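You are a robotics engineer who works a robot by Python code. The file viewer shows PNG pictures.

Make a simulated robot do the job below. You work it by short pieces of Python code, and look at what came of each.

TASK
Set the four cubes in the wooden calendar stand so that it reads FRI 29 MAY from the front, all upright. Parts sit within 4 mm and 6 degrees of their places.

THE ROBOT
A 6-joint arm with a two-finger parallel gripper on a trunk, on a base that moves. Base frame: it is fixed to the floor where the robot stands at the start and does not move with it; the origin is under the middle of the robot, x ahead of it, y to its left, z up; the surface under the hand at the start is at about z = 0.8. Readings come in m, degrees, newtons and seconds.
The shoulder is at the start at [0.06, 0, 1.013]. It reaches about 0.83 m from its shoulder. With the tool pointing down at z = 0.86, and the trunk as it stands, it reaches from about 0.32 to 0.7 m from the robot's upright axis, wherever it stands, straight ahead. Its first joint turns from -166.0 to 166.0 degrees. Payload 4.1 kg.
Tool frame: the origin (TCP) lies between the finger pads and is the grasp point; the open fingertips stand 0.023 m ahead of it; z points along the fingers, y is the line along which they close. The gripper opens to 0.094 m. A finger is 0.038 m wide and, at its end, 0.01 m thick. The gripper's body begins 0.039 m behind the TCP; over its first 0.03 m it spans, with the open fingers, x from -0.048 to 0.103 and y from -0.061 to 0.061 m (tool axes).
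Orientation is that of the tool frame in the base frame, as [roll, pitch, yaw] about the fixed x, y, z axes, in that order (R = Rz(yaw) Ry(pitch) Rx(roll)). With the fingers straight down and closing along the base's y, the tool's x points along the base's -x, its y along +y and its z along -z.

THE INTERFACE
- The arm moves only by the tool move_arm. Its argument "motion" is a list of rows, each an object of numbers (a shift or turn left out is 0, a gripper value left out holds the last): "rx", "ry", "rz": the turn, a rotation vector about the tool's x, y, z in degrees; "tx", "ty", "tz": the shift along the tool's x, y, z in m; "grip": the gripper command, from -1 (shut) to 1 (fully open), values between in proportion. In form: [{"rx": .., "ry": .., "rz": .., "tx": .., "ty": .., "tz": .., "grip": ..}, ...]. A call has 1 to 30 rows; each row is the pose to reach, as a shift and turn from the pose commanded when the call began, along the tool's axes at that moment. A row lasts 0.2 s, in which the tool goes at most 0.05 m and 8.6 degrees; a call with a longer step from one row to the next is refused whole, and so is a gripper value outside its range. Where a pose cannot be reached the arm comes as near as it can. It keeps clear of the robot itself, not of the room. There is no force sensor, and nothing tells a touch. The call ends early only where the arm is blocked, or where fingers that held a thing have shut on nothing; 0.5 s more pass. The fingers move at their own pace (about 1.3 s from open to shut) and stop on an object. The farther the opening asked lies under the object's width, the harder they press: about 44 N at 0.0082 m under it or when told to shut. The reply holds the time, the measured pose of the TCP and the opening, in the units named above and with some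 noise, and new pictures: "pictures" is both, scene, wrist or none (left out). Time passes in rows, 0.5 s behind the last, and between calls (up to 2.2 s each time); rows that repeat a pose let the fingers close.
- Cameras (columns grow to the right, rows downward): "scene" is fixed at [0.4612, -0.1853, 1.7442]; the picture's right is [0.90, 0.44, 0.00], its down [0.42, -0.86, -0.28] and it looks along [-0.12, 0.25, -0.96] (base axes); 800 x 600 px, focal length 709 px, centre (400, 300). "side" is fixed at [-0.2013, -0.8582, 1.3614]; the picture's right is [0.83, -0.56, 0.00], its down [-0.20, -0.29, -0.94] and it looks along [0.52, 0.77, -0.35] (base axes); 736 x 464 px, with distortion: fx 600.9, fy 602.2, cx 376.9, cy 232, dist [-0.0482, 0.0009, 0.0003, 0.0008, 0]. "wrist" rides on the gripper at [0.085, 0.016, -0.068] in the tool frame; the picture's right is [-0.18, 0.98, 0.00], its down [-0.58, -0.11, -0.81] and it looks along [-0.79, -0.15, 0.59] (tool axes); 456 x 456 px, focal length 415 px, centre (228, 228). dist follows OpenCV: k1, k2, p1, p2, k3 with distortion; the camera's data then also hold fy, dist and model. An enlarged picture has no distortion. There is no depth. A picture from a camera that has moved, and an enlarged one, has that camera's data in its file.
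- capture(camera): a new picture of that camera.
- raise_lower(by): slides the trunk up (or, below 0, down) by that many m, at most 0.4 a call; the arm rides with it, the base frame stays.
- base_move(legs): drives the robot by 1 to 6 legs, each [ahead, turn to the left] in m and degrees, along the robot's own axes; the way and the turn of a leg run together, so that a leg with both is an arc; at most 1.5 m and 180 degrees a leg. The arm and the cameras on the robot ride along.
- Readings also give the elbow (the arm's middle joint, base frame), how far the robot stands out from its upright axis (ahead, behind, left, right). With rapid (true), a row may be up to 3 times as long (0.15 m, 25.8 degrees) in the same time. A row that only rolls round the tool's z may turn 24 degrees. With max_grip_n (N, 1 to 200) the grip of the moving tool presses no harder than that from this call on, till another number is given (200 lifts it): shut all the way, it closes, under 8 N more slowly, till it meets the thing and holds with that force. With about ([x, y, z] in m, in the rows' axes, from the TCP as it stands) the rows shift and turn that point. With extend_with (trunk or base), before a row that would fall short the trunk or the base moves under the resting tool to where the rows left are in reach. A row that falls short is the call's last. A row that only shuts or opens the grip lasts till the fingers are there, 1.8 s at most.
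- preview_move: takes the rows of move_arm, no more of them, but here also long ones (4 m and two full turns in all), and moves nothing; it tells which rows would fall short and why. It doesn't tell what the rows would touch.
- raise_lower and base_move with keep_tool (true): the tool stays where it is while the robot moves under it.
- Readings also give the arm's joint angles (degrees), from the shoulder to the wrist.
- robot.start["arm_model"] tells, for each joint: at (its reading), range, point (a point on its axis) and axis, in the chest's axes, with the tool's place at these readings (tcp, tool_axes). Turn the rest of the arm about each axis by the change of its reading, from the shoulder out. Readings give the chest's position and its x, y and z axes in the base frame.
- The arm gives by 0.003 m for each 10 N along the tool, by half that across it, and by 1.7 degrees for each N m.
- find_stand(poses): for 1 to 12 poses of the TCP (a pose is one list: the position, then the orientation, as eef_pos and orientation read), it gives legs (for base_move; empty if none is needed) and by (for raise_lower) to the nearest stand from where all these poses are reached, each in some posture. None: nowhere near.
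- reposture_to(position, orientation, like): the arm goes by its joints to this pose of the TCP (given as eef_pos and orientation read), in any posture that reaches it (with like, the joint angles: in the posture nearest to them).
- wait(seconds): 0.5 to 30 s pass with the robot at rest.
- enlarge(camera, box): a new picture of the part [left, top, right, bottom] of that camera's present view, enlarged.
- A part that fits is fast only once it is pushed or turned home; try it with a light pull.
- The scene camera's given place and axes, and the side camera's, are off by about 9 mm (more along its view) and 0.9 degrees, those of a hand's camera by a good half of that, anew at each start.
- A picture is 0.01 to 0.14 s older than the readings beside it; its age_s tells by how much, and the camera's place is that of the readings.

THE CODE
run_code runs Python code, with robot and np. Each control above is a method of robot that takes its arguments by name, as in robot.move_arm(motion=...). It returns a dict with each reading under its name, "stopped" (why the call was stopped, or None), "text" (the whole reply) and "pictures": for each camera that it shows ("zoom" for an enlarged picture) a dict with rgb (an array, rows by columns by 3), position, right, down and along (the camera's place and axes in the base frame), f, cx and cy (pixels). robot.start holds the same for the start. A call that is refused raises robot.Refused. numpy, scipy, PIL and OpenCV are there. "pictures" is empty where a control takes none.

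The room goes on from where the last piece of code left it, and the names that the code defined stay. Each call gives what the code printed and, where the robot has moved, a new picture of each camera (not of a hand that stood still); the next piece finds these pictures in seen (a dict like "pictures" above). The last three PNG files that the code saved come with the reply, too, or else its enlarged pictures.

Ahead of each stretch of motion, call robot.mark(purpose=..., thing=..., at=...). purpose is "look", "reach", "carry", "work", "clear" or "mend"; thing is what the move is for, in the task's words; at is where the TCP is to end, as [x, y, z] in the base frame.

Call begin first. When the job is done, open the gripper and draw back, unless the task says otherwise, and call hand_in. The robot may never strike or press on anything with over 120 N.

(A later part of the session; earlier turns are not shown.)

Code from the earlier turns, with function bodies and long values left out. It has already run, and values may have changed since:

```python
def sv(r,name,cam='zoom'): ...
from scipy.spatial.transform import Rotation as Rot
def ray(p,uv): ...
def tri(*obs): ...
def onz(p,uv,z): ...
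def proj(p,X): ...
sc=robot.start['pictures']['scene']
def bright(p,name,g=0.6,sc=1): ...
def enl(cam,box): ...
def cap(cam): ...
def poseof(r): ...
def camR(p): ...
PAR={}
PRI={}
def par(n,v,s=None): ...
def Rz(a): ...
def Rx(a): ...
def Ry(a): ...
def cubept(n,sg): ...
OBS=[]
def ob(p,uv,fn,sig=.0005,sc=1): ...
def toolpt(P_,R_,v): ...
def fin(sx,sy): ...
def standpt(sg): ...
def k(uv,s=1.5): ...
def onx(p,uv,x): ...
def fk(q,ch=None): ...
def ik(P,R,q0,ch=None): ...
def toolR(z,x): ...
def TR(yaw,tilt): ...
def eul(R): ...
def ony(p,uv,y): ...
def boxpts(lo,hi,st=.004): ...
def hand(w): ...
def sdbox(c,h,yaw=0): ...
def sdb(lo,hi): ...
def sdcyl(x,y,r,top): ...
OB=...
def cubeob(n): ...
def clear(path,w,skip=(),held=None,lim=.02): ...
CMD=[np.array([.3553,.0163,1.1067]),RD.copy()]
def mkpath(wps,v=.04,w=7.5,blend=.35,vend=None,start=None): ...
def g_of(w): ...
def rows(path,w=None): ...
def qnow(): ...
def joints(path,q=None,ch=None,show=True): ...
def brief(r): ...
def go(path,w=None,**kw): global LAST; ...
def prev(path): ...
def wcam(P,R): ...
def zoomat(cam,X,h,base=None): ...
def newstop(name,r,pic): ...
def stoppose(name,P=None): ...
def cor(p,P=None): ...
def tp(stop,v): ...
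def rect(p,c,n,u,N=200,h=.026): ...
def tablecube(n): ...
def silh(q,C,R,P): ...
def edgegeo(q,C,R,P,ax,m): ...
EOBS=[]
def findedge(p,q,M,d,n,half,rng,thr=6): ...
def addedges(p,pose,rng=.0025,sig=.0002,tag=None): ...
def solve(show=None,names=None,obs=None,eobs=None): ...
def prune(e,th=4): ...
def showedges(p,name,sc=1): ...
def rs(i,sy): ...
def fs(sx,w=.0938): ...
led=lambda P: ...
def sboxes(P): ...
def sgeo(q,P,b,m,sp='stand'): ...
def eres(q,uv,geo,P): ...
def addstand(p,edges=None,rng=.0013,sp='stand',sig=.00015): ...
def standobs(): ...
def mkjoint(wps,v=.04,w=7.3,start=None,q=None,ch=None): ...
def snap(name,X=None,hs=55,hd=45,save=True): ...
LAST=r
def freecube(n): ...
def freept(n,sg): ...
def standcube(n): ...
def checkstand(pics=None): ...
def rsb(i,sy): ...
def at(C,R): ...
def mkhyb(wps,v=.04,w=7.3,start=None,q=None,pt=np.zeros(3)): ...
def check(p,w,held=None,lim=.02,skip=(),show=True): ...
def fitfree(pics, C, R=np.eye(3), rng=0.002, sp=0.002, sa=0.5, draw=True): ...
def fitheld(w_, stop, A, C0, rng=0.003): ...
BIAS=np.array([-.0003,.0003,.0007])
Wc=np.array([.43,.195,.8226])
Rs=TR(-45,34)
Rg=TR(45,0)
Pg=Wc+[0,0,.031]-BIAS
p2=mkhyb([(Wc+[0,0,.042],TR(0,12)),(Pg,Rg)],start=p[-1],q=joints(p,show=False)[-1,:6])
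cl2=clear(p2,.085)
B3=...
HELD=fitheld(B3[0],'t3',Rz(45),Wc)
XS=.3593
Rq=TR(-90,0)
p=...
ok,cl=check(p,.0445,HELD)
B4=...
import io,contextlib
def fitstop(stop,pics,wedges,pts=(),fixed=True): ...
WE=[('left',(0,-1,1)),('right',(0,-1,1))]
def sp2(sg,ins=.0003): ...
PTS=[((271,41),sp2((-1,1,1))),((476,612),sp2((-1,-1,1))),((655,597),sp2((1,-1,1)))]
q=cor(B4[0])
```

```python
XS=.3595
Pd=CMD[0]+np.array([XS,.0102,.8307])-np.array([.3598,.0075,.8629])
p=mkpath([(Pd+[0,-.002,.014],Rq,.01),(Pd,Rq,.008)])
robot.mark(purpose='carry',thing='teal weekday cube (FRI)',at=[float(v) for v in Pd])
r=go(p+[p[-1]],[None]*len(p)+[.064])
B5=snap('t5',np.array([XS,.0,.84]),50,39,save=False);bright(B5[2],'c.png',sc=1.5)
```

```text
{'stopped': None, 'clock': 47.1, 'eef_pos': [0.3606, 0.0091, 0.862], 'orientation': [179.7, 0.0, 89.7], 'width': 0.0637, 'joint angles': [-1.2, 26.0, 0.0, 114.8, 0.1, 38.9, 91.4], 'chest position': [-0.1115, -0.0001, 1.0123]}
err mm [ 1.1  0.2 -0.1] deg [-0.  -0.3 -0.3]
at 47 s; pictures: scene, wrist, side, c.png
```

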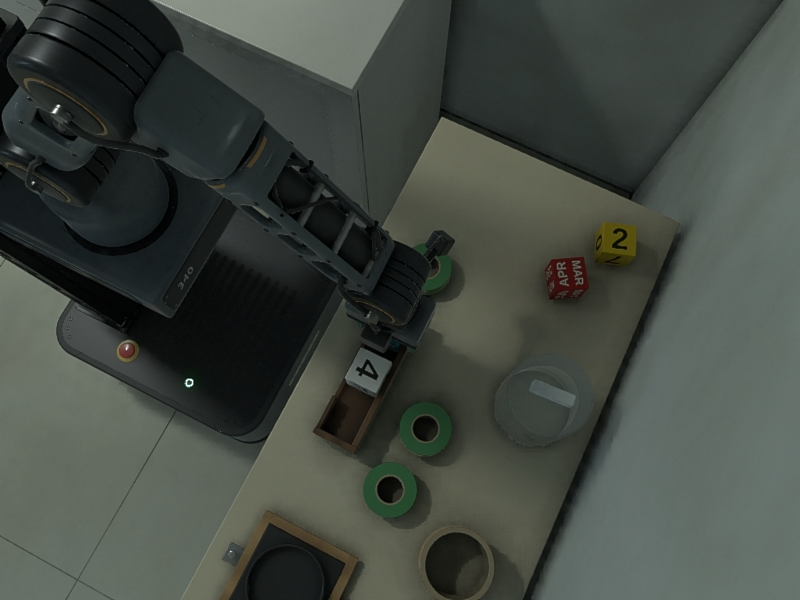

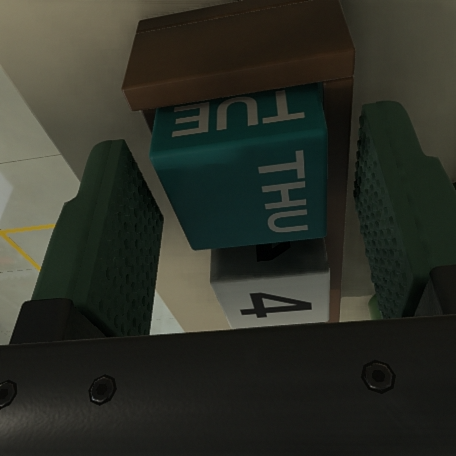

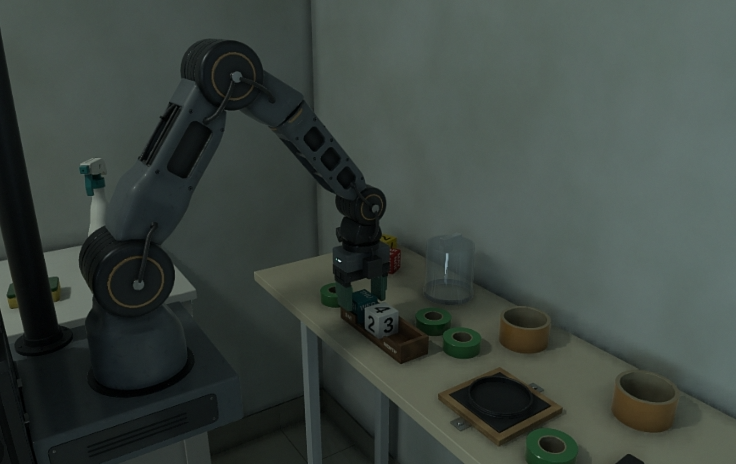

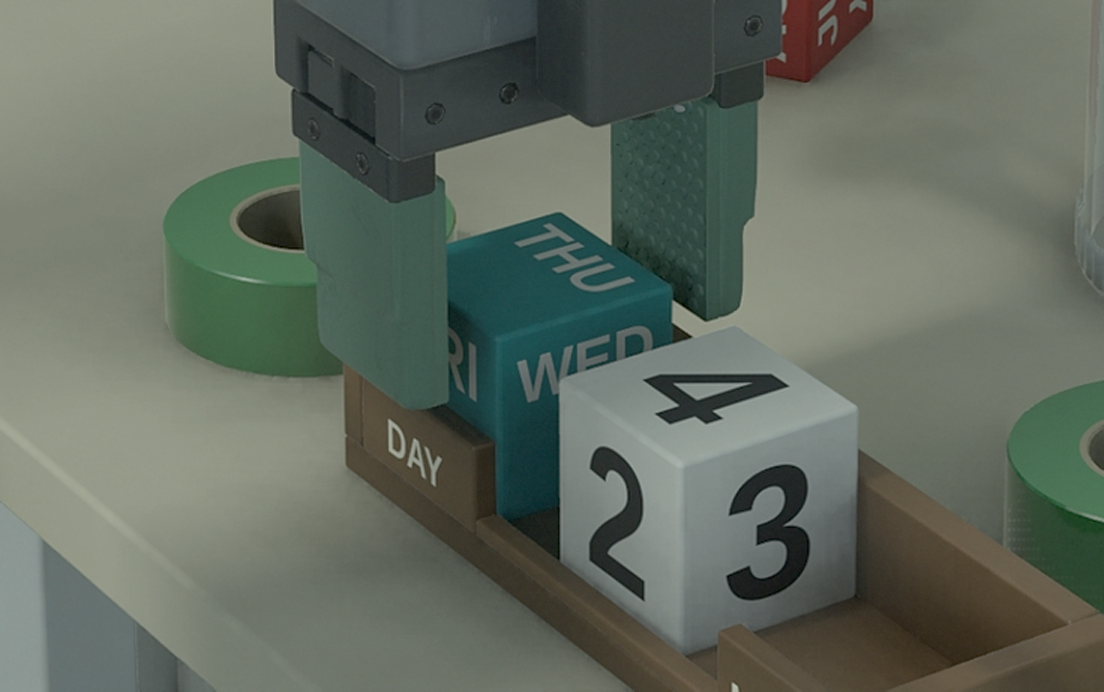

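```python
OB['teal']=sdbox([XS,.0102,.8306],[.0225]*3)
SC=cor(sc);c1=onz(SC,(428,266.5),.823);print(c1);OB['tape1']=sdcyl(c1[0],c1[1],.035,.825)
Cy=tablecube('yellow')(PAR)[0];yy=PAR['yellow'][2];chn=np.array(LAST['chest position'])
off1=np.array([0,0,.023]);Rg=TR(yy,40);Pg=Cy-Rg@off1
print(ik(Pg,Rg,[-20,55,75,0,20,0],chn),clear([(Pg,Rg)],.062))
Rf=TR(90,-50);off2=np.array([-.019,0,.023])-Rf.T@np.array([0,.002,.0072]);print('off2',off2)
print('final',ik(np.array([XS,-.108,.8306])-Rf@off2,Rf,[0,30,110,-50,60,-50],chn),clear([(np.array([XS,-.103,.8306])-Rf@off2,Rf)],.0445))
out=[]
for x in np.arange(.38,.47,.015):
  for y in np.arange(.2,.29,.015):
    for yaw in (50,60,70,80,90,100):
        Wc=np.array([x,y,.8225]);a=(Wc-TR(yaw,-50)@off1,TR(yaw,-50));b=(Wc-TR(yaw,40)@off2,TR(yaw,40))
        cl=clear([a,b],.064,skip=('yellow','table'),lim=.03);m=cl[0][0] if cl else .03
        if m<.012: continue
        q,e=ik(a[0]+[0,0,.02],a[1],[-35,60,65,-30,90,-30],chn);q2,e2=ik(*b,[-15,40,100,50,40,-100],chn)
        if e<.1 and e2<.1 and q[4]<108: out.append((m,round(x,3),round(y,3),yaw,np.round(q),np.round(q2)))
for o in sorted(out,key=lambda o:-o[0])[:14]: print(o)
```

```text
[0.3643 0.1112 0.823 ]
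(array([-22.7148,  54.2947,  75.8667, -13.3534,  10.1565,  15.9374]), np.float64(1.580461528992384e-13)) [(0.0006, ('f-', 'red'), 0), (0.007, ('body', 'red'), 0), (0.0085, ('f+', 'yellow'), 0), (0.0085, ('f-', 'yellow'), 0), (0.0096, ('f+', 'table'), 0), (0.0096, ('f-', 'table'), 0), (0.0159, ('cam', 'table'), 0)]
off2 [-0.0232 -0.      0.0292]
final (array([ -4.8886,  34.3685, 114.2389, -62.9008,  59.0232, -37.2412]), np.float64(3.5151927102098447e-13)) [(0.0015, ('f+', 'white'), 0), (0.0015, ('f-', 'white'), 0), (0.002, ('f-', 'sback'), 0), (0.0093, ('f+', 'smonth'), 0), (0.0131, ('box', 'white'), 0), (0.0165, ('box', 'teal'), 0), (0.0184, ('body', 'white'), 0)]
(0.0216, np.float64(0.425), np.float64(0.245), 100, array([-41.,  63.,  59., -41.,  90., -46.]), array([ -11.,   49.,   89.,   52.,   55., -125.]))
(0.0201, np.float64(0.425), np.float64(0.275), 100, array([-43.,  68.,  49., -40.,  95., -48.]), array([ -14.,   50.,   87.,   53.,   54., -122.]))
(0.0196, np.float64(0.425), np.float64(0.26), 100, array([-42.,  66.,  54., -40.,  92., -47.]), array([ -13.,   49.,   88.,   52.,   54., -124.]))
(0.0178, np.float64(0.425), np.float64(0.23), 100, array([-40.,  61.,  63., -41.,  88., -46.]), array([  -9.,   48.,   90.,   51.,   56., -126.]))
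(0.0164, np.float64(0.44), np.float64(0.23), 90, array([-38.,  70.,  47., -38.,  98., -46.]), array([  -9.,   47.,   93.,   57.,   49., -123.]))
(0.015, np.float64(0.44), np.float64(0.215), 100, array([-38.,  62.,  62., -43.,  87., -47.]), array([  -7.,   50.,   86.,   49.,   58., -125.]))
(0.015, np.float64(0.44), np.float64(0.23), 100, array([-39.,  64.,  58., -42.,  89., -48.]), array([  -9.,   51.,   85.,   50.,   57., -124.]))
(0.0147, np.float64(0.41), np.float64(0.23), 100, array([-41.,  59.,  68., -41.,  86., -44.]), array([ -10.,   46.,   94.,   52.,   54., -128.]))
at 47 s; pictures: none, as the robot has not moved
```

```python
Wc=np.array([.425,.245,.8226])
for t,ox,oz in [(35,.004,.026),(32,.004,.027),(30,.003,.026),(30,.005,.028)]:
    o=np.array([ox,0,oz]);R_=TR(yy,t);print(t,ox,oz,np.round(ik(Cy-R_@o,R_,[-20,55,75,0,20,0],chn)[0]),clear([(Cy-R_@o,R_)],.058,lim=.015))
    R_=TR(100,t-90);print('     ',np.round(ik(Wc-R_@o,R_,[-35,60,65,-30,90,-30],chn)[0]),clear([(Wc-R_@o,R_)],.064,skip=('yellow',),lim=.035))
off1=np.array([.004,0,.027]);t1_=32;Rg=TR(yy,t1_);Pg=Cy-Rg@off1-BIAS
p=mkhyb([(CMD[0]+[0,.002,.035],CMD[1],.03),(np.array([.43,.14,.92]),TR(-35,8)),(Pg+[-.02,-.004,.06],TR(yy-3,t1_-4)),(Pg+[-.002,0,.025],Rg,.025),(Pg,Rg,.012)],w=8)
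W_=[.064]*4+[.058]*(len(p)-4)
ok,cl=check(p,W_)
```

```text
35 0.004 0.026 [-23.  55.  71.  -6.  19.   9.] [(0.0065, ('f+', 'yellow'), 0), (0.0065, ('f-', 'yellow'), 0), (0.0079, ('f-', 'red'), 0)]
      [-43.  69.  53. -44.  93. -45.] [(0.005, ('f+', 'table'), 0), (0.005, ('f-', 'table'), 0), (0.0231, ('box', 'table'), 0), (0.034, ('body', 'table'), 0)]
32 0.004 0.027 [-23.  56.  68.  -5.  24.   7.] [(0.0065, ('f+', 'yellow'), 0), (0.0065, ('f-', 'yellow'), 0), (0.0102, ('f-', 'red'), 0)]
      [-43.  71.  51. -46.  96. -45.] [(0.0047, ('f+', 'table'), 0), (0.0047, ('f-', 'table'), 0), (0.0188, ('box', 'table'), 0), (0.0308, ('body', 'table'), 0)]
30 0.003 0.026 [-23.  57.  66.  -4.  27.   6.] [(0.0065, ('f+', 'yellow'), 0), (0.0065, ('f-', 'yellow'), 0), (0.0107, ('f-', 'red'), 0)]
      [-43.  73.  50. -47.  98. -45.] [(0.0045, ('f+', 'table'), 0), (0.0045, ('f-', 'table'), 0), (0.0159, ('box', 'table'), 0), (0.0286, ('body', 'table'), 0)]
30 0.005 0.028 [-23.  57.  65.  -4.  28.   6.] [(0.0065, ('f+', 'yellow'), 0), (0.0065, ('f-', 'yellow'), 0), (0.0126, ('f-', 'red'), 0)]
      [-43.  73.  49. -47.  98. -46.] [(0.0038, ('f+', 'table'), 0), (0.0038, ('f-', 'table'), 0), (0.0152, ('box', 'table'), 0), (0.0279, ('body', 'table'), 0)]
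[[-1, 25, 114, 0, 41, 91, 0], [-4, 23, 112, -1, 45, 87, 0], [-9, 25, 107, -3, 47, 79, 0], [-14, 27, 102, -6, 48, 69, 0], [-18, 31, 96, -8, 49, 60, 0], [-20, 35, 89, -8, 46, 47, 0], [-21, 39, 83, -7, 41, 34, 0], [-23, 44, 76, -7, 37, 21, 0], [-23, 50, 70, -5, 31, 10, 0], [-23, 55, 68, -4, 25, 7, 0], [-23, 56, 68, -4, 24, 7, 0]] [-23.  56.  68.  -4.  24.   7.   0.]
21 [(0.006, ('f-', 'yellow'), 17), (0.0061, ('f+', 'yellow'), 20), (0.0095, ('f+', 'teal'), 0), (0.0095, ('f-', 'teal'), 0), (0.0099, ('f-', 'red'), 20), (0.0123, ('f+', 'sback'), 0), (0.0132, ('f+', 'sleft'), 0), (0.0136, ('f-', 'sleft'), 0), (0.0166, ('f+', 'table'), 20), (0.0166, ('f-', 'table'), 20), (0.0193, ('f-', 'sday'), 0), (0.0199, ('body', 'red'), 20)]
every row is in reach
at 47 s; pictures: scene, wrist, side
```

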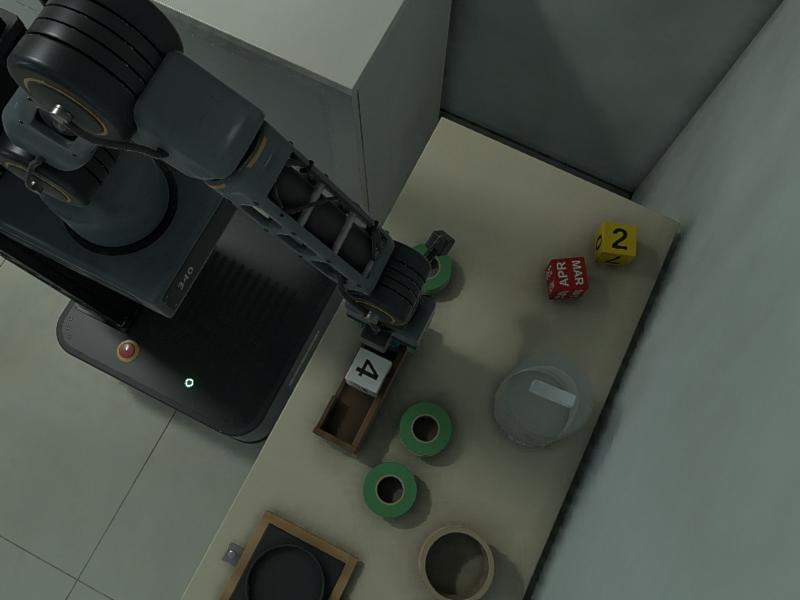

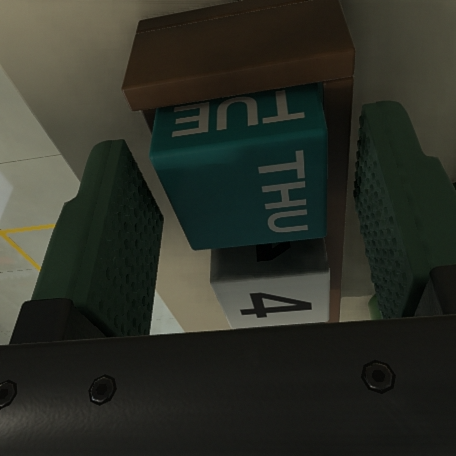

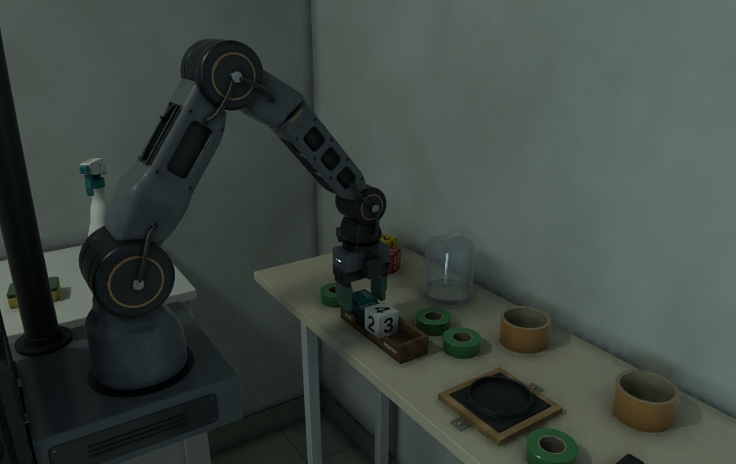

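```python
off1=np.array([.0035,0,.026]);t1_=33;Rg=TR(yy,t1_);Pg=Cy-Rg@off1-BIAS
p=mkhyb([(CMD[0]+[0,.002,.035],CMD[1],.03),(np.array([.43,.14,.92]),TR(-35,8)),(Pg+[-.02,-.004,.06],TR(yy-3,t1_-4)),(Pg+[-.002,0,.025],Rg,.025),(Pg,Rg,.012)],w=8)
W_=[.064]*4+[.059]*(len(p)-4)
ok,cl=check(p,W_,show=False)
if ok and all(c[0]>.004 for c in cl):
    robot.mark(purpose='reach',thing='yellow number cube (9)',at=[float(v) for v in Pg])
    r=go(p+[p[-1]],W_+[0.0])
    Y1=snap('y1',Cy,50,39,save=False)
    HELD=fitheld(Y1[0],'y1',Rz(yy),Cy);print(stoppose('y1')[0]-CMD[0]);OB.pop('yellow')
    f1=enl('scene',[265,292,480,458]);f2=enl('side',[330,285,445,365]);checkstand((f1,f2));bright(f1,'b.png');bright(f2,'c.png',sc=1.5)
```

```text
21 [(0.0064, ('f-', 'yellow'), 17), (0.0066, ('f+', 'yellow'), 20), (0.0085, ('f-', 'red'), 20), (0.0095, ('f+', 'teal'), 0), (0.0095, ('f-', 'teal'), 0), (0.0123, ('f+', 'sback'), 0), (0.0132, ('f+', 'sleft'), 0), (0.0136, ('f-', 'sleft'), 0), (0.0152, ('f+', 'table'), 20), (0.0152, ('f-', 'table'), 20), (0.0178, ('body', 'red'), 20), (0.0193, ('f-', 'sday'), 0)]
every row is in reach
{'stopped': None, 'clock': 52.8, 'eef_pos': [0.5716, 0.2532, 0.8464], 'orientation': [-180.0, 33.2, -161.1], 'width': 0.044, 'joint angles': [-22.6, 55.9, 0.0, 68.9, -5.3, 22.2, 8.0], 'chest position': [-0.1115, -0.0001, 1.0123]}
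err mm [-0.3  0.8  1.1] deg [ 0.07 -0.19 -0.19]
[1.4 0.8 0.2 0.5 0.4 2. ]
held [ 0.0049 -0.0001  0.0261] centre [0.5816 0.2561 0.8218]
[-0.0001  0.0005  0.001 ]
median 0.5968587466492064 outliers [(np.int64(0), 'scene', 4.8), (np.int64(5), 'scene', 7.2), (np.int64(6), 'side', 5.5), (np.int64(7), 'side', 6.0)]
median 0.42334292556604664 outliers []
stand shift [ 0.0001 -0.      0.0174] 13
at 53 s; pictures: scene, wrist, side, b.png, c.png
```

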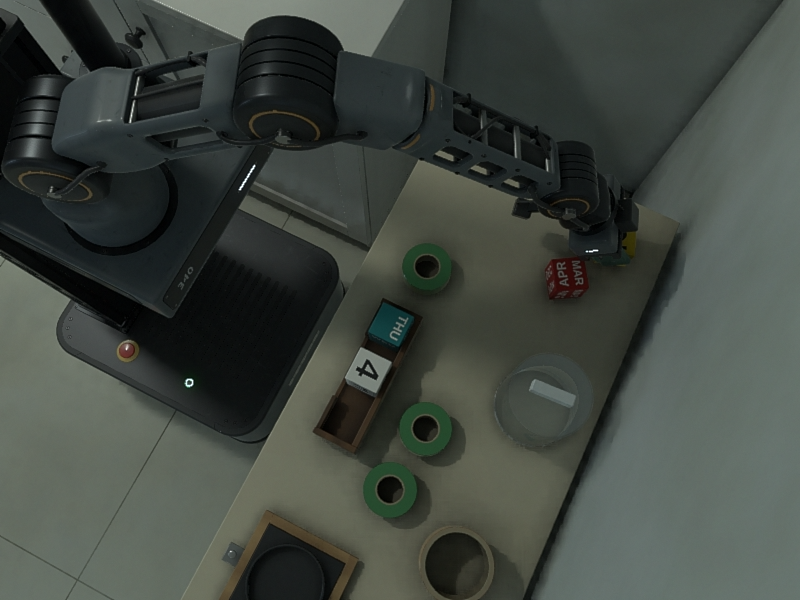

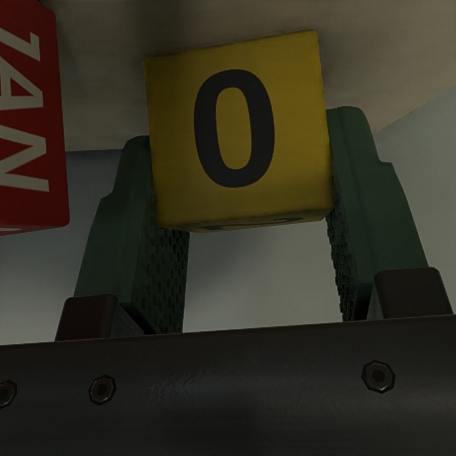

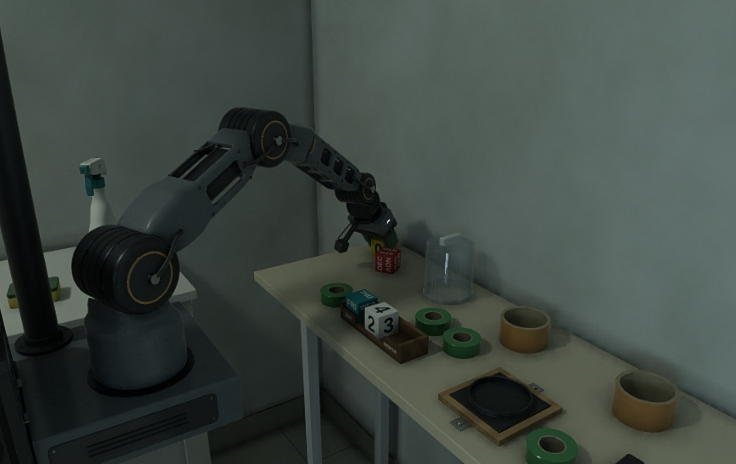

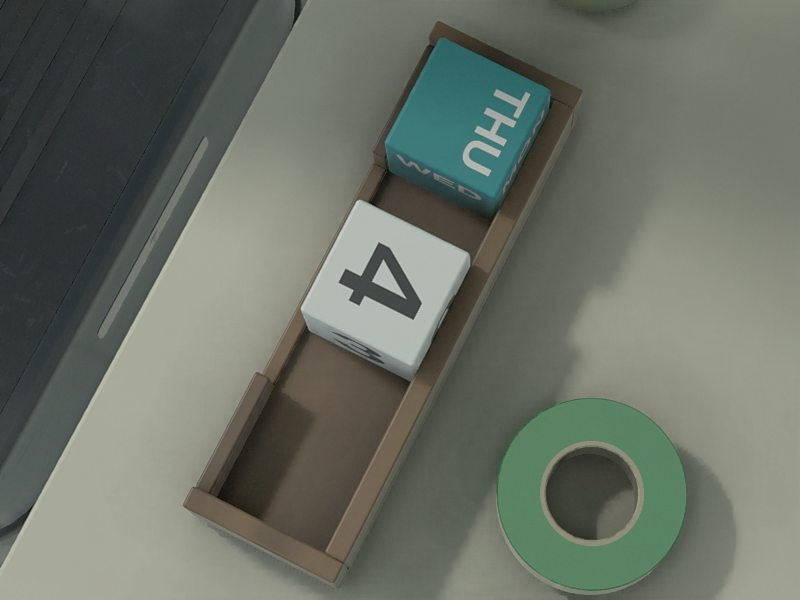

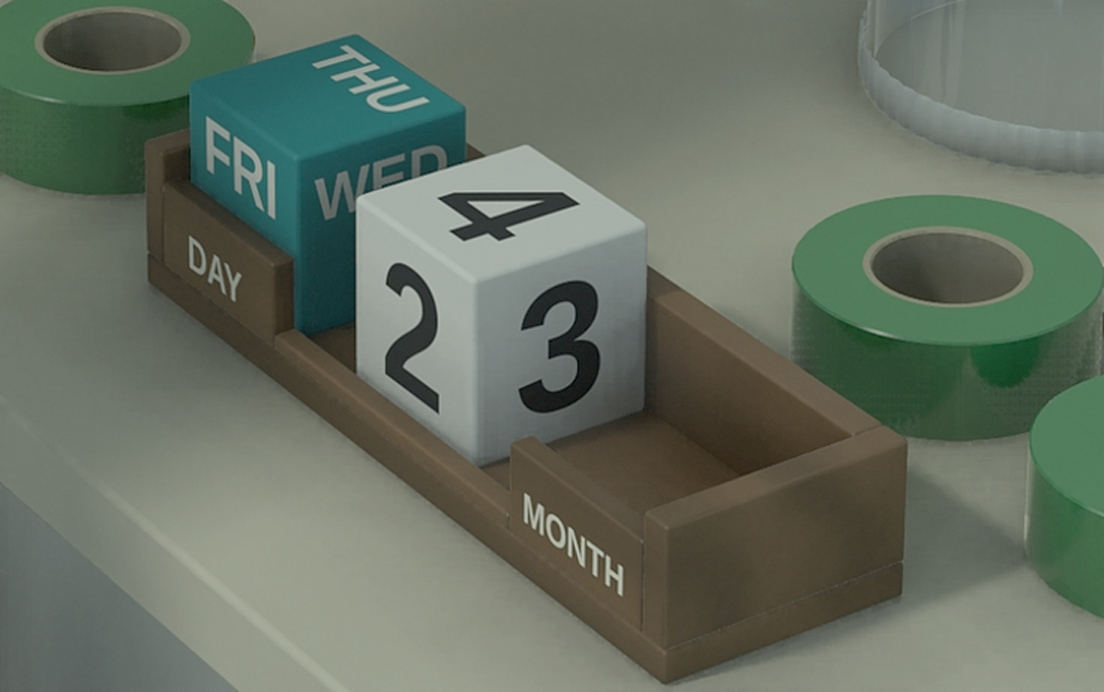

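```python
BIAS=np.array([0,.0006,.0004])
Wc=np.array([.425,.245,.8226]);Rs=TR(100,t1_-90)
p=mkhyb([(CMD[0]+[-.006,.004,.035],TR(yy+2,t1_-3),.03),(at([.50,.262,.868],TR(55,-10)),TR(55,-10)),(at(Wc+[.002,0,.02],TR(99,t1_-89)),TR(99,t1_-89)),(at(Wc,Rs),Rs,.01)],w=8,pt=HELD[0])
ok,cl=check(p,.0445,HELD)
OB['yellow']=sdbox(Wc,[.0225]*3,100)
Rg=TR(100,40);Pg=Wc-Rg@off2-BIAS
p2=mkhyb([(Wc+[0,0,.034],TR(100,-20)),(Pg+[0,.003,.014],TR(100,25)),(Pg,Rg)],start=p[-1],q=joints(p,show=False)[-1,:6],w=8)
cl2=clear(p2,.07);print(len(p2),cl2,np.round(joints(p+p2,show=False)[-1]));prev((p+p2)[::-1][::2][::-1])
if ok and all(c[0]>.0025 for c in cl2) and all(c[0]>.0025 or c[1]==('held','table') for c in cl):
    robot.mark(purpose='carry',thing='yellow number cube (9)',at=[float(v) for v in p[-1][0]])
    r=go(p+[p[-1]],[None]*len(p)+[.07])
    Y2=snap('y2',Wc,50,39)
```

```text
[[-23, 55, 68, -4, 24, 6, 0], [-23, 54, 64, -2, 38, -1, 0], [-24, 57, 55, -3, 55, -10, 0], [-26, 63, 43, -4, 73, -19, 0], [-28, 70, 29, -6, 89, -28, 0], [-31, 70, 33, -16, 92, -33, 0], [-35, 69, 39, -26, 94, -38, 0], [-39, 69, 45, -35, 95, -42, 0], [-42, 69, 51, -43, 96, -46, 0], [-43, 71, 52, -45, 95, -45, 0]] [-43.  71.  52. -45.  95. -45.   0.]
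20 [(-0.0004, ('held', 'table'), 19), (0.0034, ('f+', 'table'), 19), (0.0034, ('f-', 'table'), 19), (0.0143, ('f-', 'red'), 0), (0.0163, ('held', 'red'), 3), (0.0188, ('box', 'table'), 19)]
every row is in reach
14 [(-0.0007, ('f+', 'table'), 13), (-0.0007, ('f-', 'table'), 13), (0.0056, ('cam', 'table'), 13), (0.0101, ('f-', 'yellow'), 7), (0.0121, ('f+', 'yellow'), 2)] [ -11.   49.   89.   52.   55. -125.    0.]
every row is in reach
at 53 s; pictures: scene, wrist, side
```

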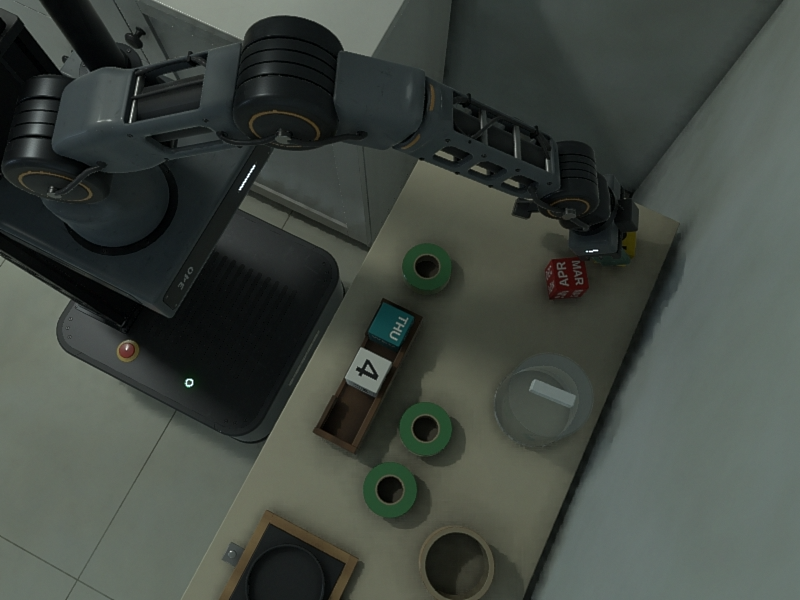

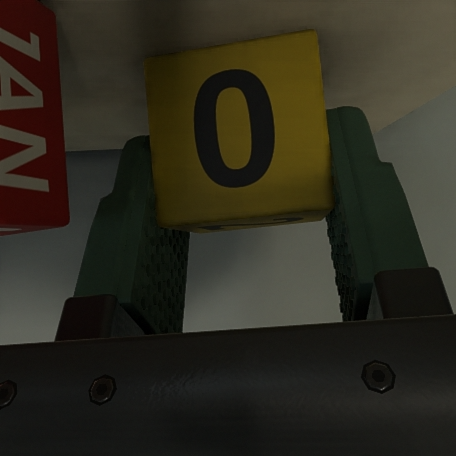

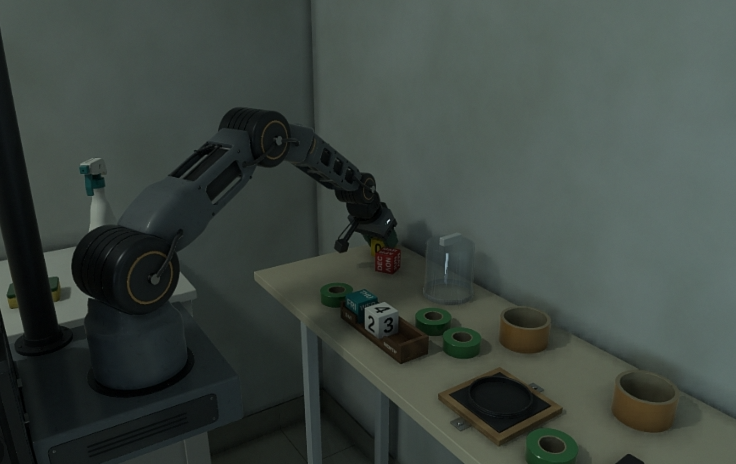

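```python
off2=np.array([-.019,0,.023])-Rf.T@np.array([0,.0058,.0077]);OB.pop('yellow')
p=mkhyb([(CMD[0]+[-.008,.004,.035],TR(yy+2,t1_-3),.03),(at([.475,.256,.868],TR(55,-8)),TR(55,-8)),(at(Wc+[.002,0,.02],TR(99,t1_-89)),TR(99,t1_-89)),(at(Wc+[0,0,.0003],Rs),Rs,.01)],w=8,pt=HELD[0])
ok,cl=check(p,.0445,HELD)
OB['yellow']=sdbox(Wc,[.0225]*3,100)
Rg=TR(100,40);Pg=Wc-Rg@off2-BIAS
p2=mkhyb([(Wc+[0,0,.034],TR(100,-20)),(Pg+[0,.003,.012],TR(100,25)),(Pg,Rg)],start=p[-1],q=joints(p,show=False)[-1,:6],w=8)
cl2=clear(p2,.07);print(len(p2),cl2,np.round(joints(p+p2,show=False)[-1]))
if ok and all(c[0]>.0025 for c in cl2) and all(c[0]>.0025 or c[1]==('held','table') for c in cl):
    robot.mark(purpose='carry',thing='yellow number cube (9)',at=[float(v) for v in p[-1][0]])
    r=go(p+[p[-1]],[None]*len(p)+[.07])
    Y2=snap('y2',Wc,50,39)
```

```text
[[-23, 55, 69, -4, 24, 6, 0], [-23, 52, 66, -2, 36, -1, 0], [-25, 53, 62, -3, 51, -10, 0], [-26, 55, 57, -3, 66, -19, 0], [-28, 58, 51, -6, 78, -27, 0], [-32, 61, 50, -15, 83, -32, 0], [-36, 63, 50, -25, 87, -37, 0], [-39, 66, 50, -34, 92, -42, 0], [-42, 69, 52, -43, 96, -46, 0], [-43, 70, 52, -45, 95, -45, 0]] [-43.  71.  52. -45.  95. -45.   0.]
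20 [(-0.0001, ('held', 'table'), 19), (0.0037, ('f+', 'table'), 19), (0.0037, ('f-', 'table'), 19), (0.0139, ('f-', 'red'), 0), (0.0164, ('held', 'red'), 2), (0.0191, ('box', 'table'), 19)]
every row is in reach
14 [(0.0031, ('f+', 'table'), 13), (0.0031, ('f-', 'table'), 13), (0.0094, ('cam', 'table'), 13), (0.0101, ('f-', 'yellow'), 7), (0.0121, ('f+', 'yellow'), 2)] [ -11.   48.   89.   52.   55. -125.    0.]
{'stopped': None, 'clock': 57.7, 'eef_pos': [0.4221, 0.2698, 0.8335], 'orientation': [-179.8, -56.8, -80.4], 'width': 0.0701, 'joint angles': [-42.9, 70.8, 0.0, 51.8, -45.0, 95.1, -45.1], 'chest position': [-0.1115, 0.0, 1.0123]}
err mm [1.5 1.2 0.9] deg [ 0.22 -0.07 -0.23]
at 58 s; pictures: scene, wrist, side, a.png, b.png, c.png
```

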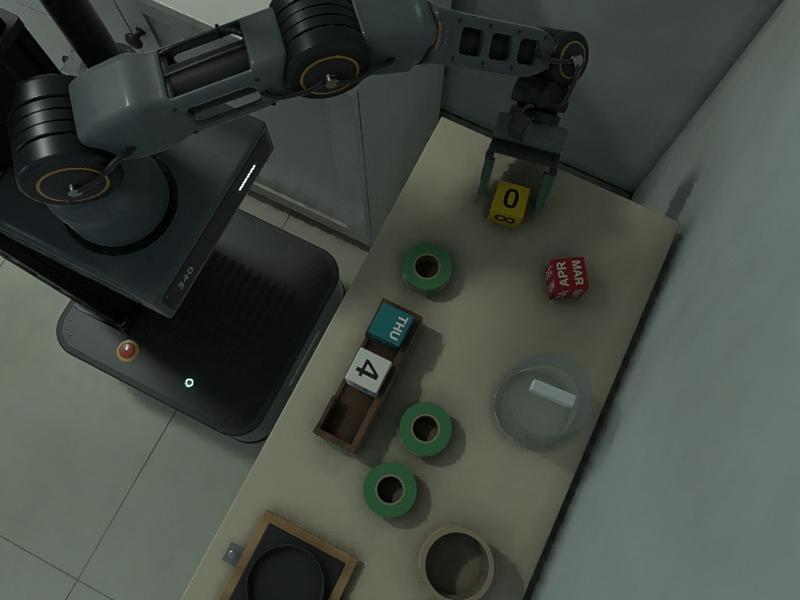

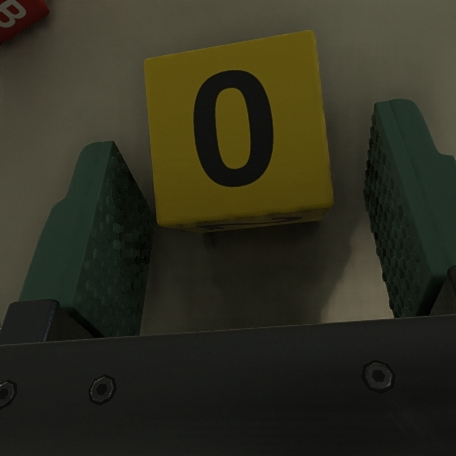

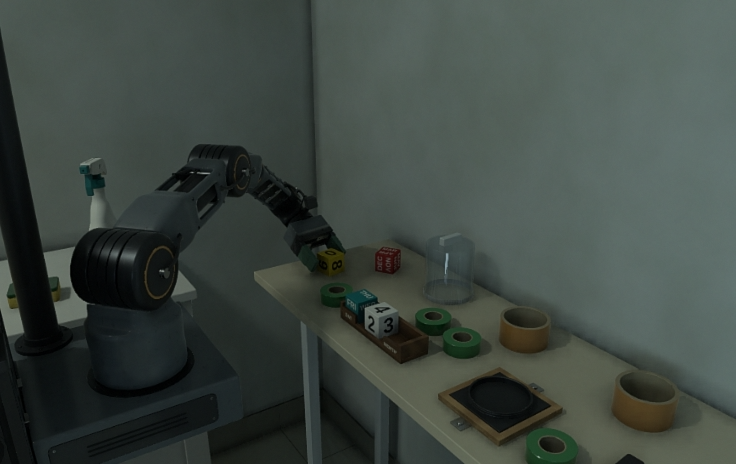

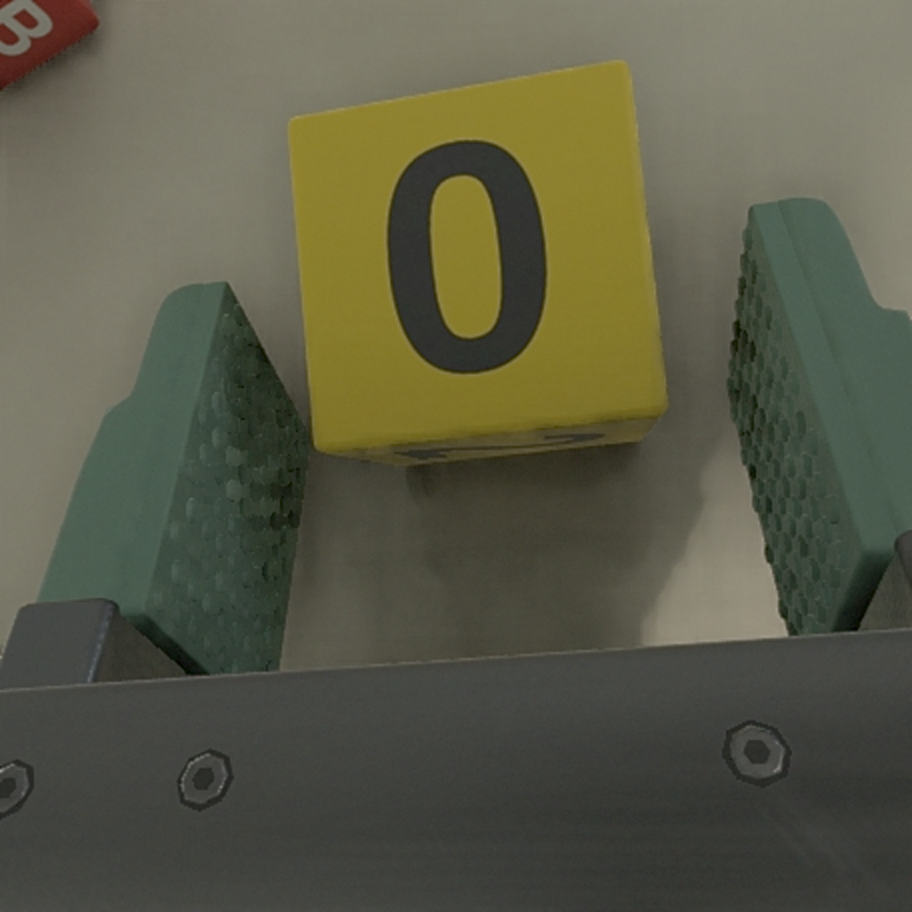

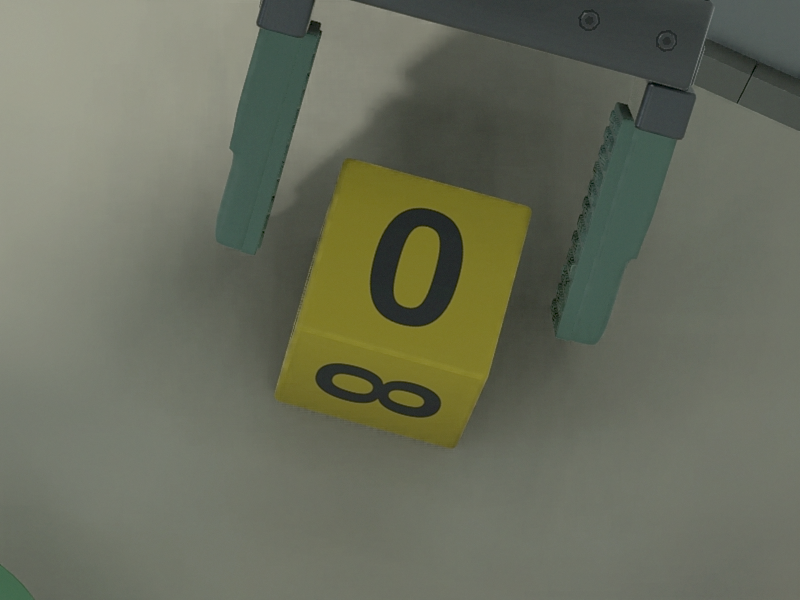

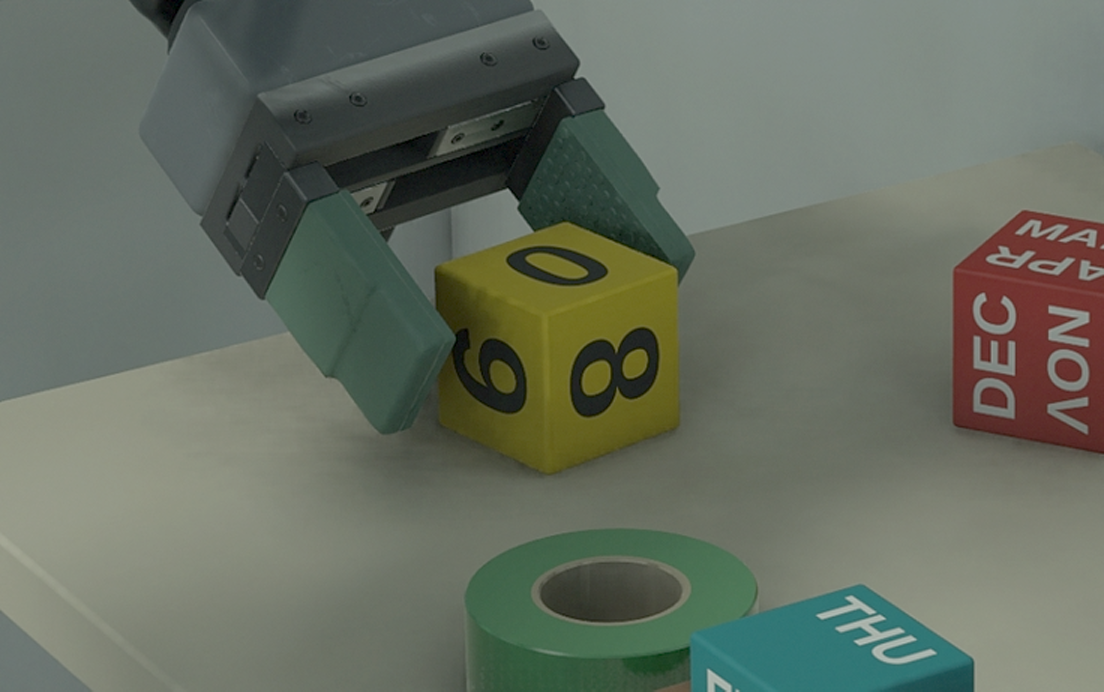

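```python
def fittable(pics,c,pose=tablecube,rng=.002):
    par('tmp',c,[.003,.003,2])
    for rg in (rng,.001):
        e0=len(EOBS)
        for p in pics: addedges(p,pose('tmp'),rg)
        ee=EOBS[e0:];del EOBS[e0:]
        with contextlib.redirect_stdout(io.StringIO()):
            for th in (6,3,3):
                e=solve([],names=['tmp'],obs=[],eobs=ee);ee=[o for o,x in zip(ee,e) if x<th]
    PRI.pop('tmp');o=PAR.pop('tmp');print(o,len(ee),'edges');return o
o=fittable(Y2[1:],[Wc[0],Wc[1],100]);Wy=np.array([o[0],o[1],.8224])
fittable((f1,f2),[XS,.0102,0],standcube);ow=fittable((f1,f2),[XS,-.058,0],standcube)
Rg=TR(o[2],40);Pg=Wy-Rg@off2-BIAS+[0,0,.0002]
p2=mkhyb([(Wc+[0,0,.034],TR(100,-20)),(Pg+[0,.003,.012],TR(100,25)),(Pg,Rg)],w=8)
ok,cl=check(p2,.07,show=False)
if ok and all(c[0]>.0025 for c in cl):
    robot.mark(purpose='reach',thing='yellow number cube (9)',at=[float(v) for v in Pg])
    r=go(p2+[p2[-1]],[.07]*len(p2)+[0.0])
    Y3=snap('y3',Wy,50,39)
    HELD=fitheld(Y3[0],'y3',Rz(o[2]),Wy);print(off2,stoppose('y3')[0]-CMD[0])
```

```text
[ 0.4261  0.2445 99.9745] 11 edges
[ 0.3592  0.0093 -0.2206] 8 edges
[ 0.36   -0.0572 -0.0129] 10 edges
14 [(0.0031, ('f+', 'table'), 13), (0.0031, ('f-', 'table'), 13), (0.0094, ('cam', 'table'), 13), (0.0105, ('f-', 'yellow'), 7), (0.0114, ('f+', 'yellow'), 11)]
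every row is in reach
{'stopped': None, 'clock': 62.3, 'eef_pos': [0.4329, 0.2082, 0.8334], 'orientation': [-179.3, 39.9, -79.5], 'width': 0.0444, 'joint angles': [-10.8, 48.5, 0.0, 88.9, 51.6, 54.9, -124.9], 'chest position': [-0.1115, -0.0001, 1.0123]}
err mm [ 0.4  0.8 -0. ] deg [-0.   -0.55  0.08]
[0.2 0.9 0.8 0.7]
held [-0.0215 -0.0001  0.0326] centre [0.4262 0.2448 0.8229]
[-0.0212 -0.      0.0324] [0.0001 0.0005 0.0007]
at 62 s; pictures: scene, wrist, side, a.png, b.png, c.png
```

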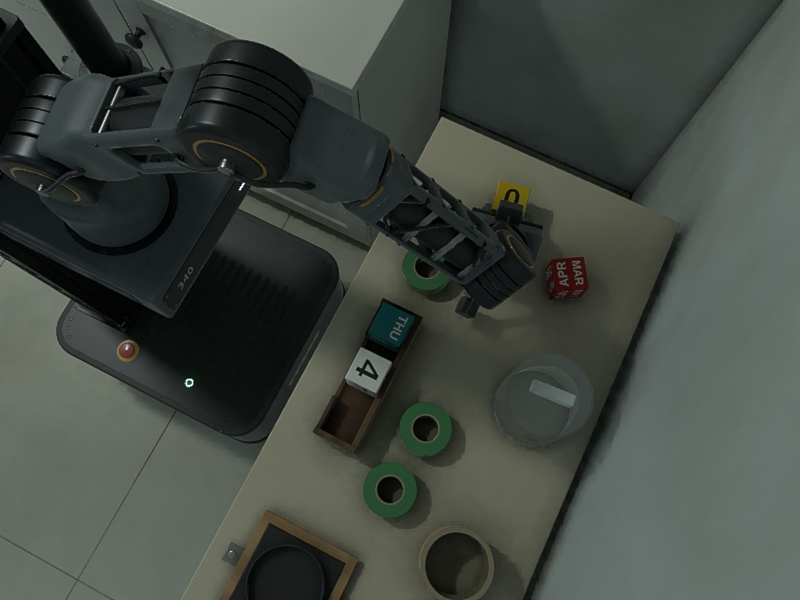

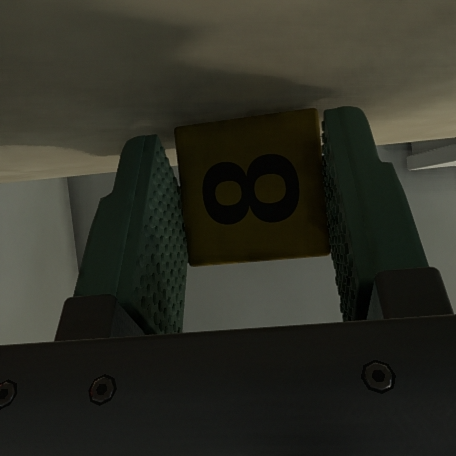

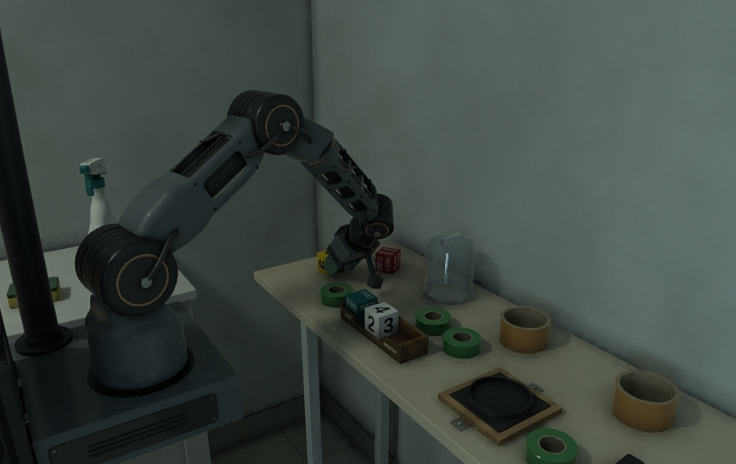

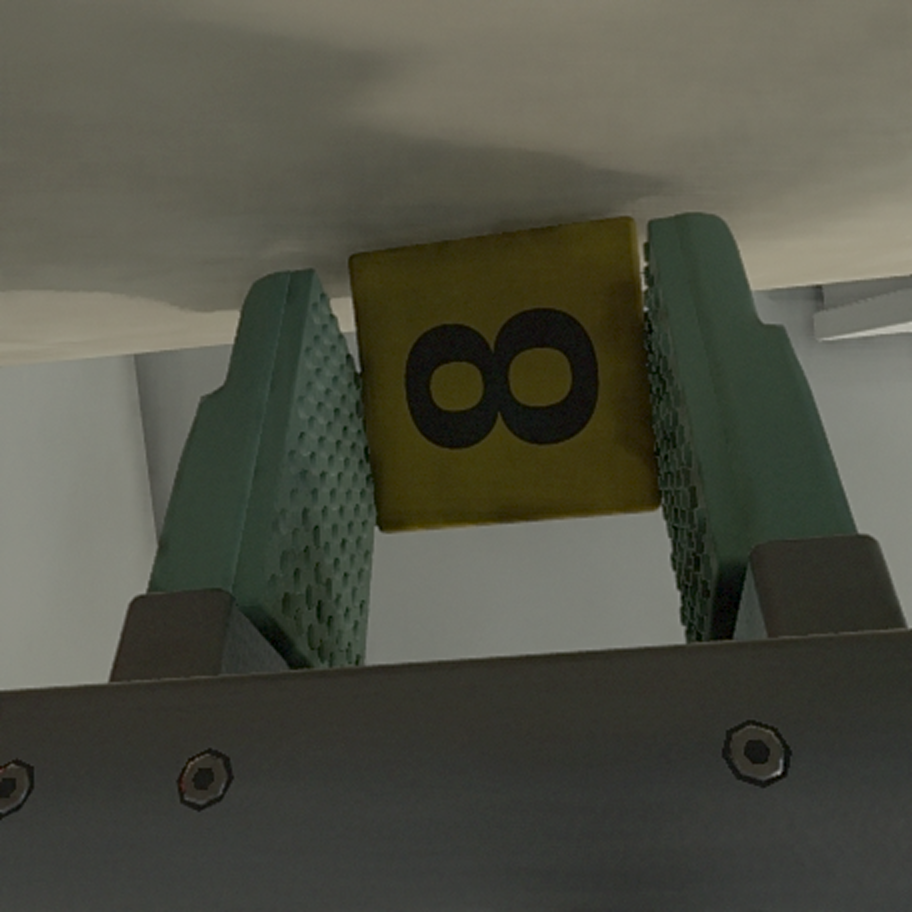

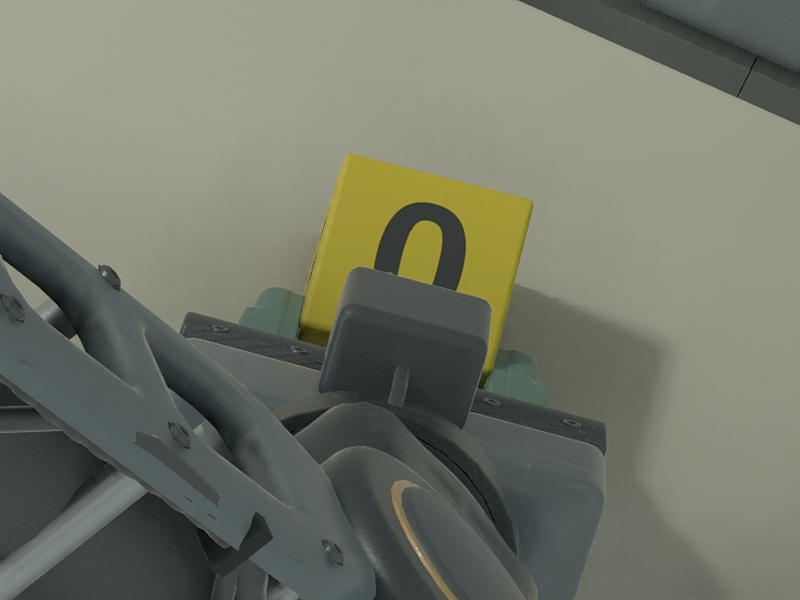

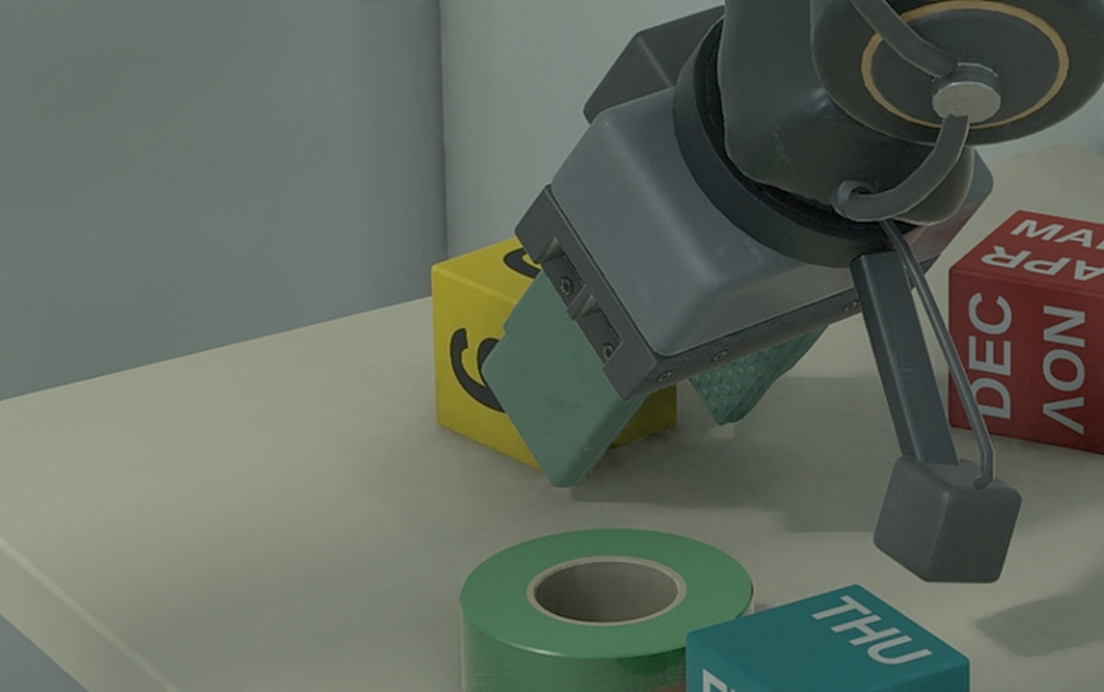

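```python
OB.pop('yellow');OB['white']=sdbox([ow[0],ow[1],.8306],[.0225]*3)
p=mkhyb([(CMD[0]+[0,0,.024],TR(100,37),.02),(at([.425,.19,.866],TR(97,5)),TR(97,5)),(at([.425,.04,.885],TR(93,-30)),TR(93,-30)),(at([.40,-.095,.888],TR(90,-48)),TR(90,-48)),(at([XS,-.11,.878],Rf),Rf,.025),(at([XS,-.109,.864],Rf),Rf,.015)],pt=HELD[0],v=.035)
ok,cl=check(p,.0445,HELD)
if ok and all(c[0]>.004 for c in cl):
    robot.mark(purpose='carry',thing='yellow number cube (9)',at=[float(v) for v in at([XS,-.08,.8306],Rf)])
    r=go(p)
    Y4=snap('y4',np.array([XS,-.10,.855]),50,39)
    Pt,Rt=stoppose('y4');print('by arm',Pt+Rt@HELD[0])
```

```text
[[-11, 48, 89, 50, 55, -123, 0], [-12, 43, 89, 38, 55, -112, 0], [-15, 39, 89, 21, 54, -96, 0], [-17, 35, 91, 3, 54, -82, 0], [-16, 34, 92, -13, 58, -72, 0], [-15, 33, 94, -28, 62, -63, 0], [-12, 32, 99, -41, 64, -56, 0], [-7, 31, 104, -52, 64, -51, 0], [-5, 28, 113, -59, 63, -45, 0], [-5, 30, 114, -60, 61, -42, 0]] [ -5.  30. 114. -60.  61. -42.   0.]
19 [(0.0048, ('held', 'table'), 0), (0.006, ('held', 'sback'), 18), (0.0065, ('held', 'white'), 16), (0.0089, ('f-', 'table'), 0), (0.009, ('f+', 'table'), 0), (0.0126, ('held', 'smonth'), 18), (0.0152, ('held', 'teal'), 12), (0.0171, ('cam', 'table'), 0), (0.0186, ('held', 'sright'), 18), (0.0196, ('held', 'tape1'), 8)]
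every row is in reach
{'stopped': None, 'clock': 66.5, 'eef_pos': [0.3598, -0.0976, 0.9022], 'orientation': [179.9, -50.0, -89.9], 'width': 0.0444, 'joint angles': [-5.3, 29.5, 0.0, 114.5, -60.3, 61.4, -41.8], 'chest position': [-0.1114, -0.0002, 1.0123]}
err mm [0.4 0.8 1.1] deg [-0.    0.06  0.02]
by arm [ 0.3595 -0.1091  0.8647]
at 67 s; pictures: scene, wrist, side, a.png, b.png, c.png
```

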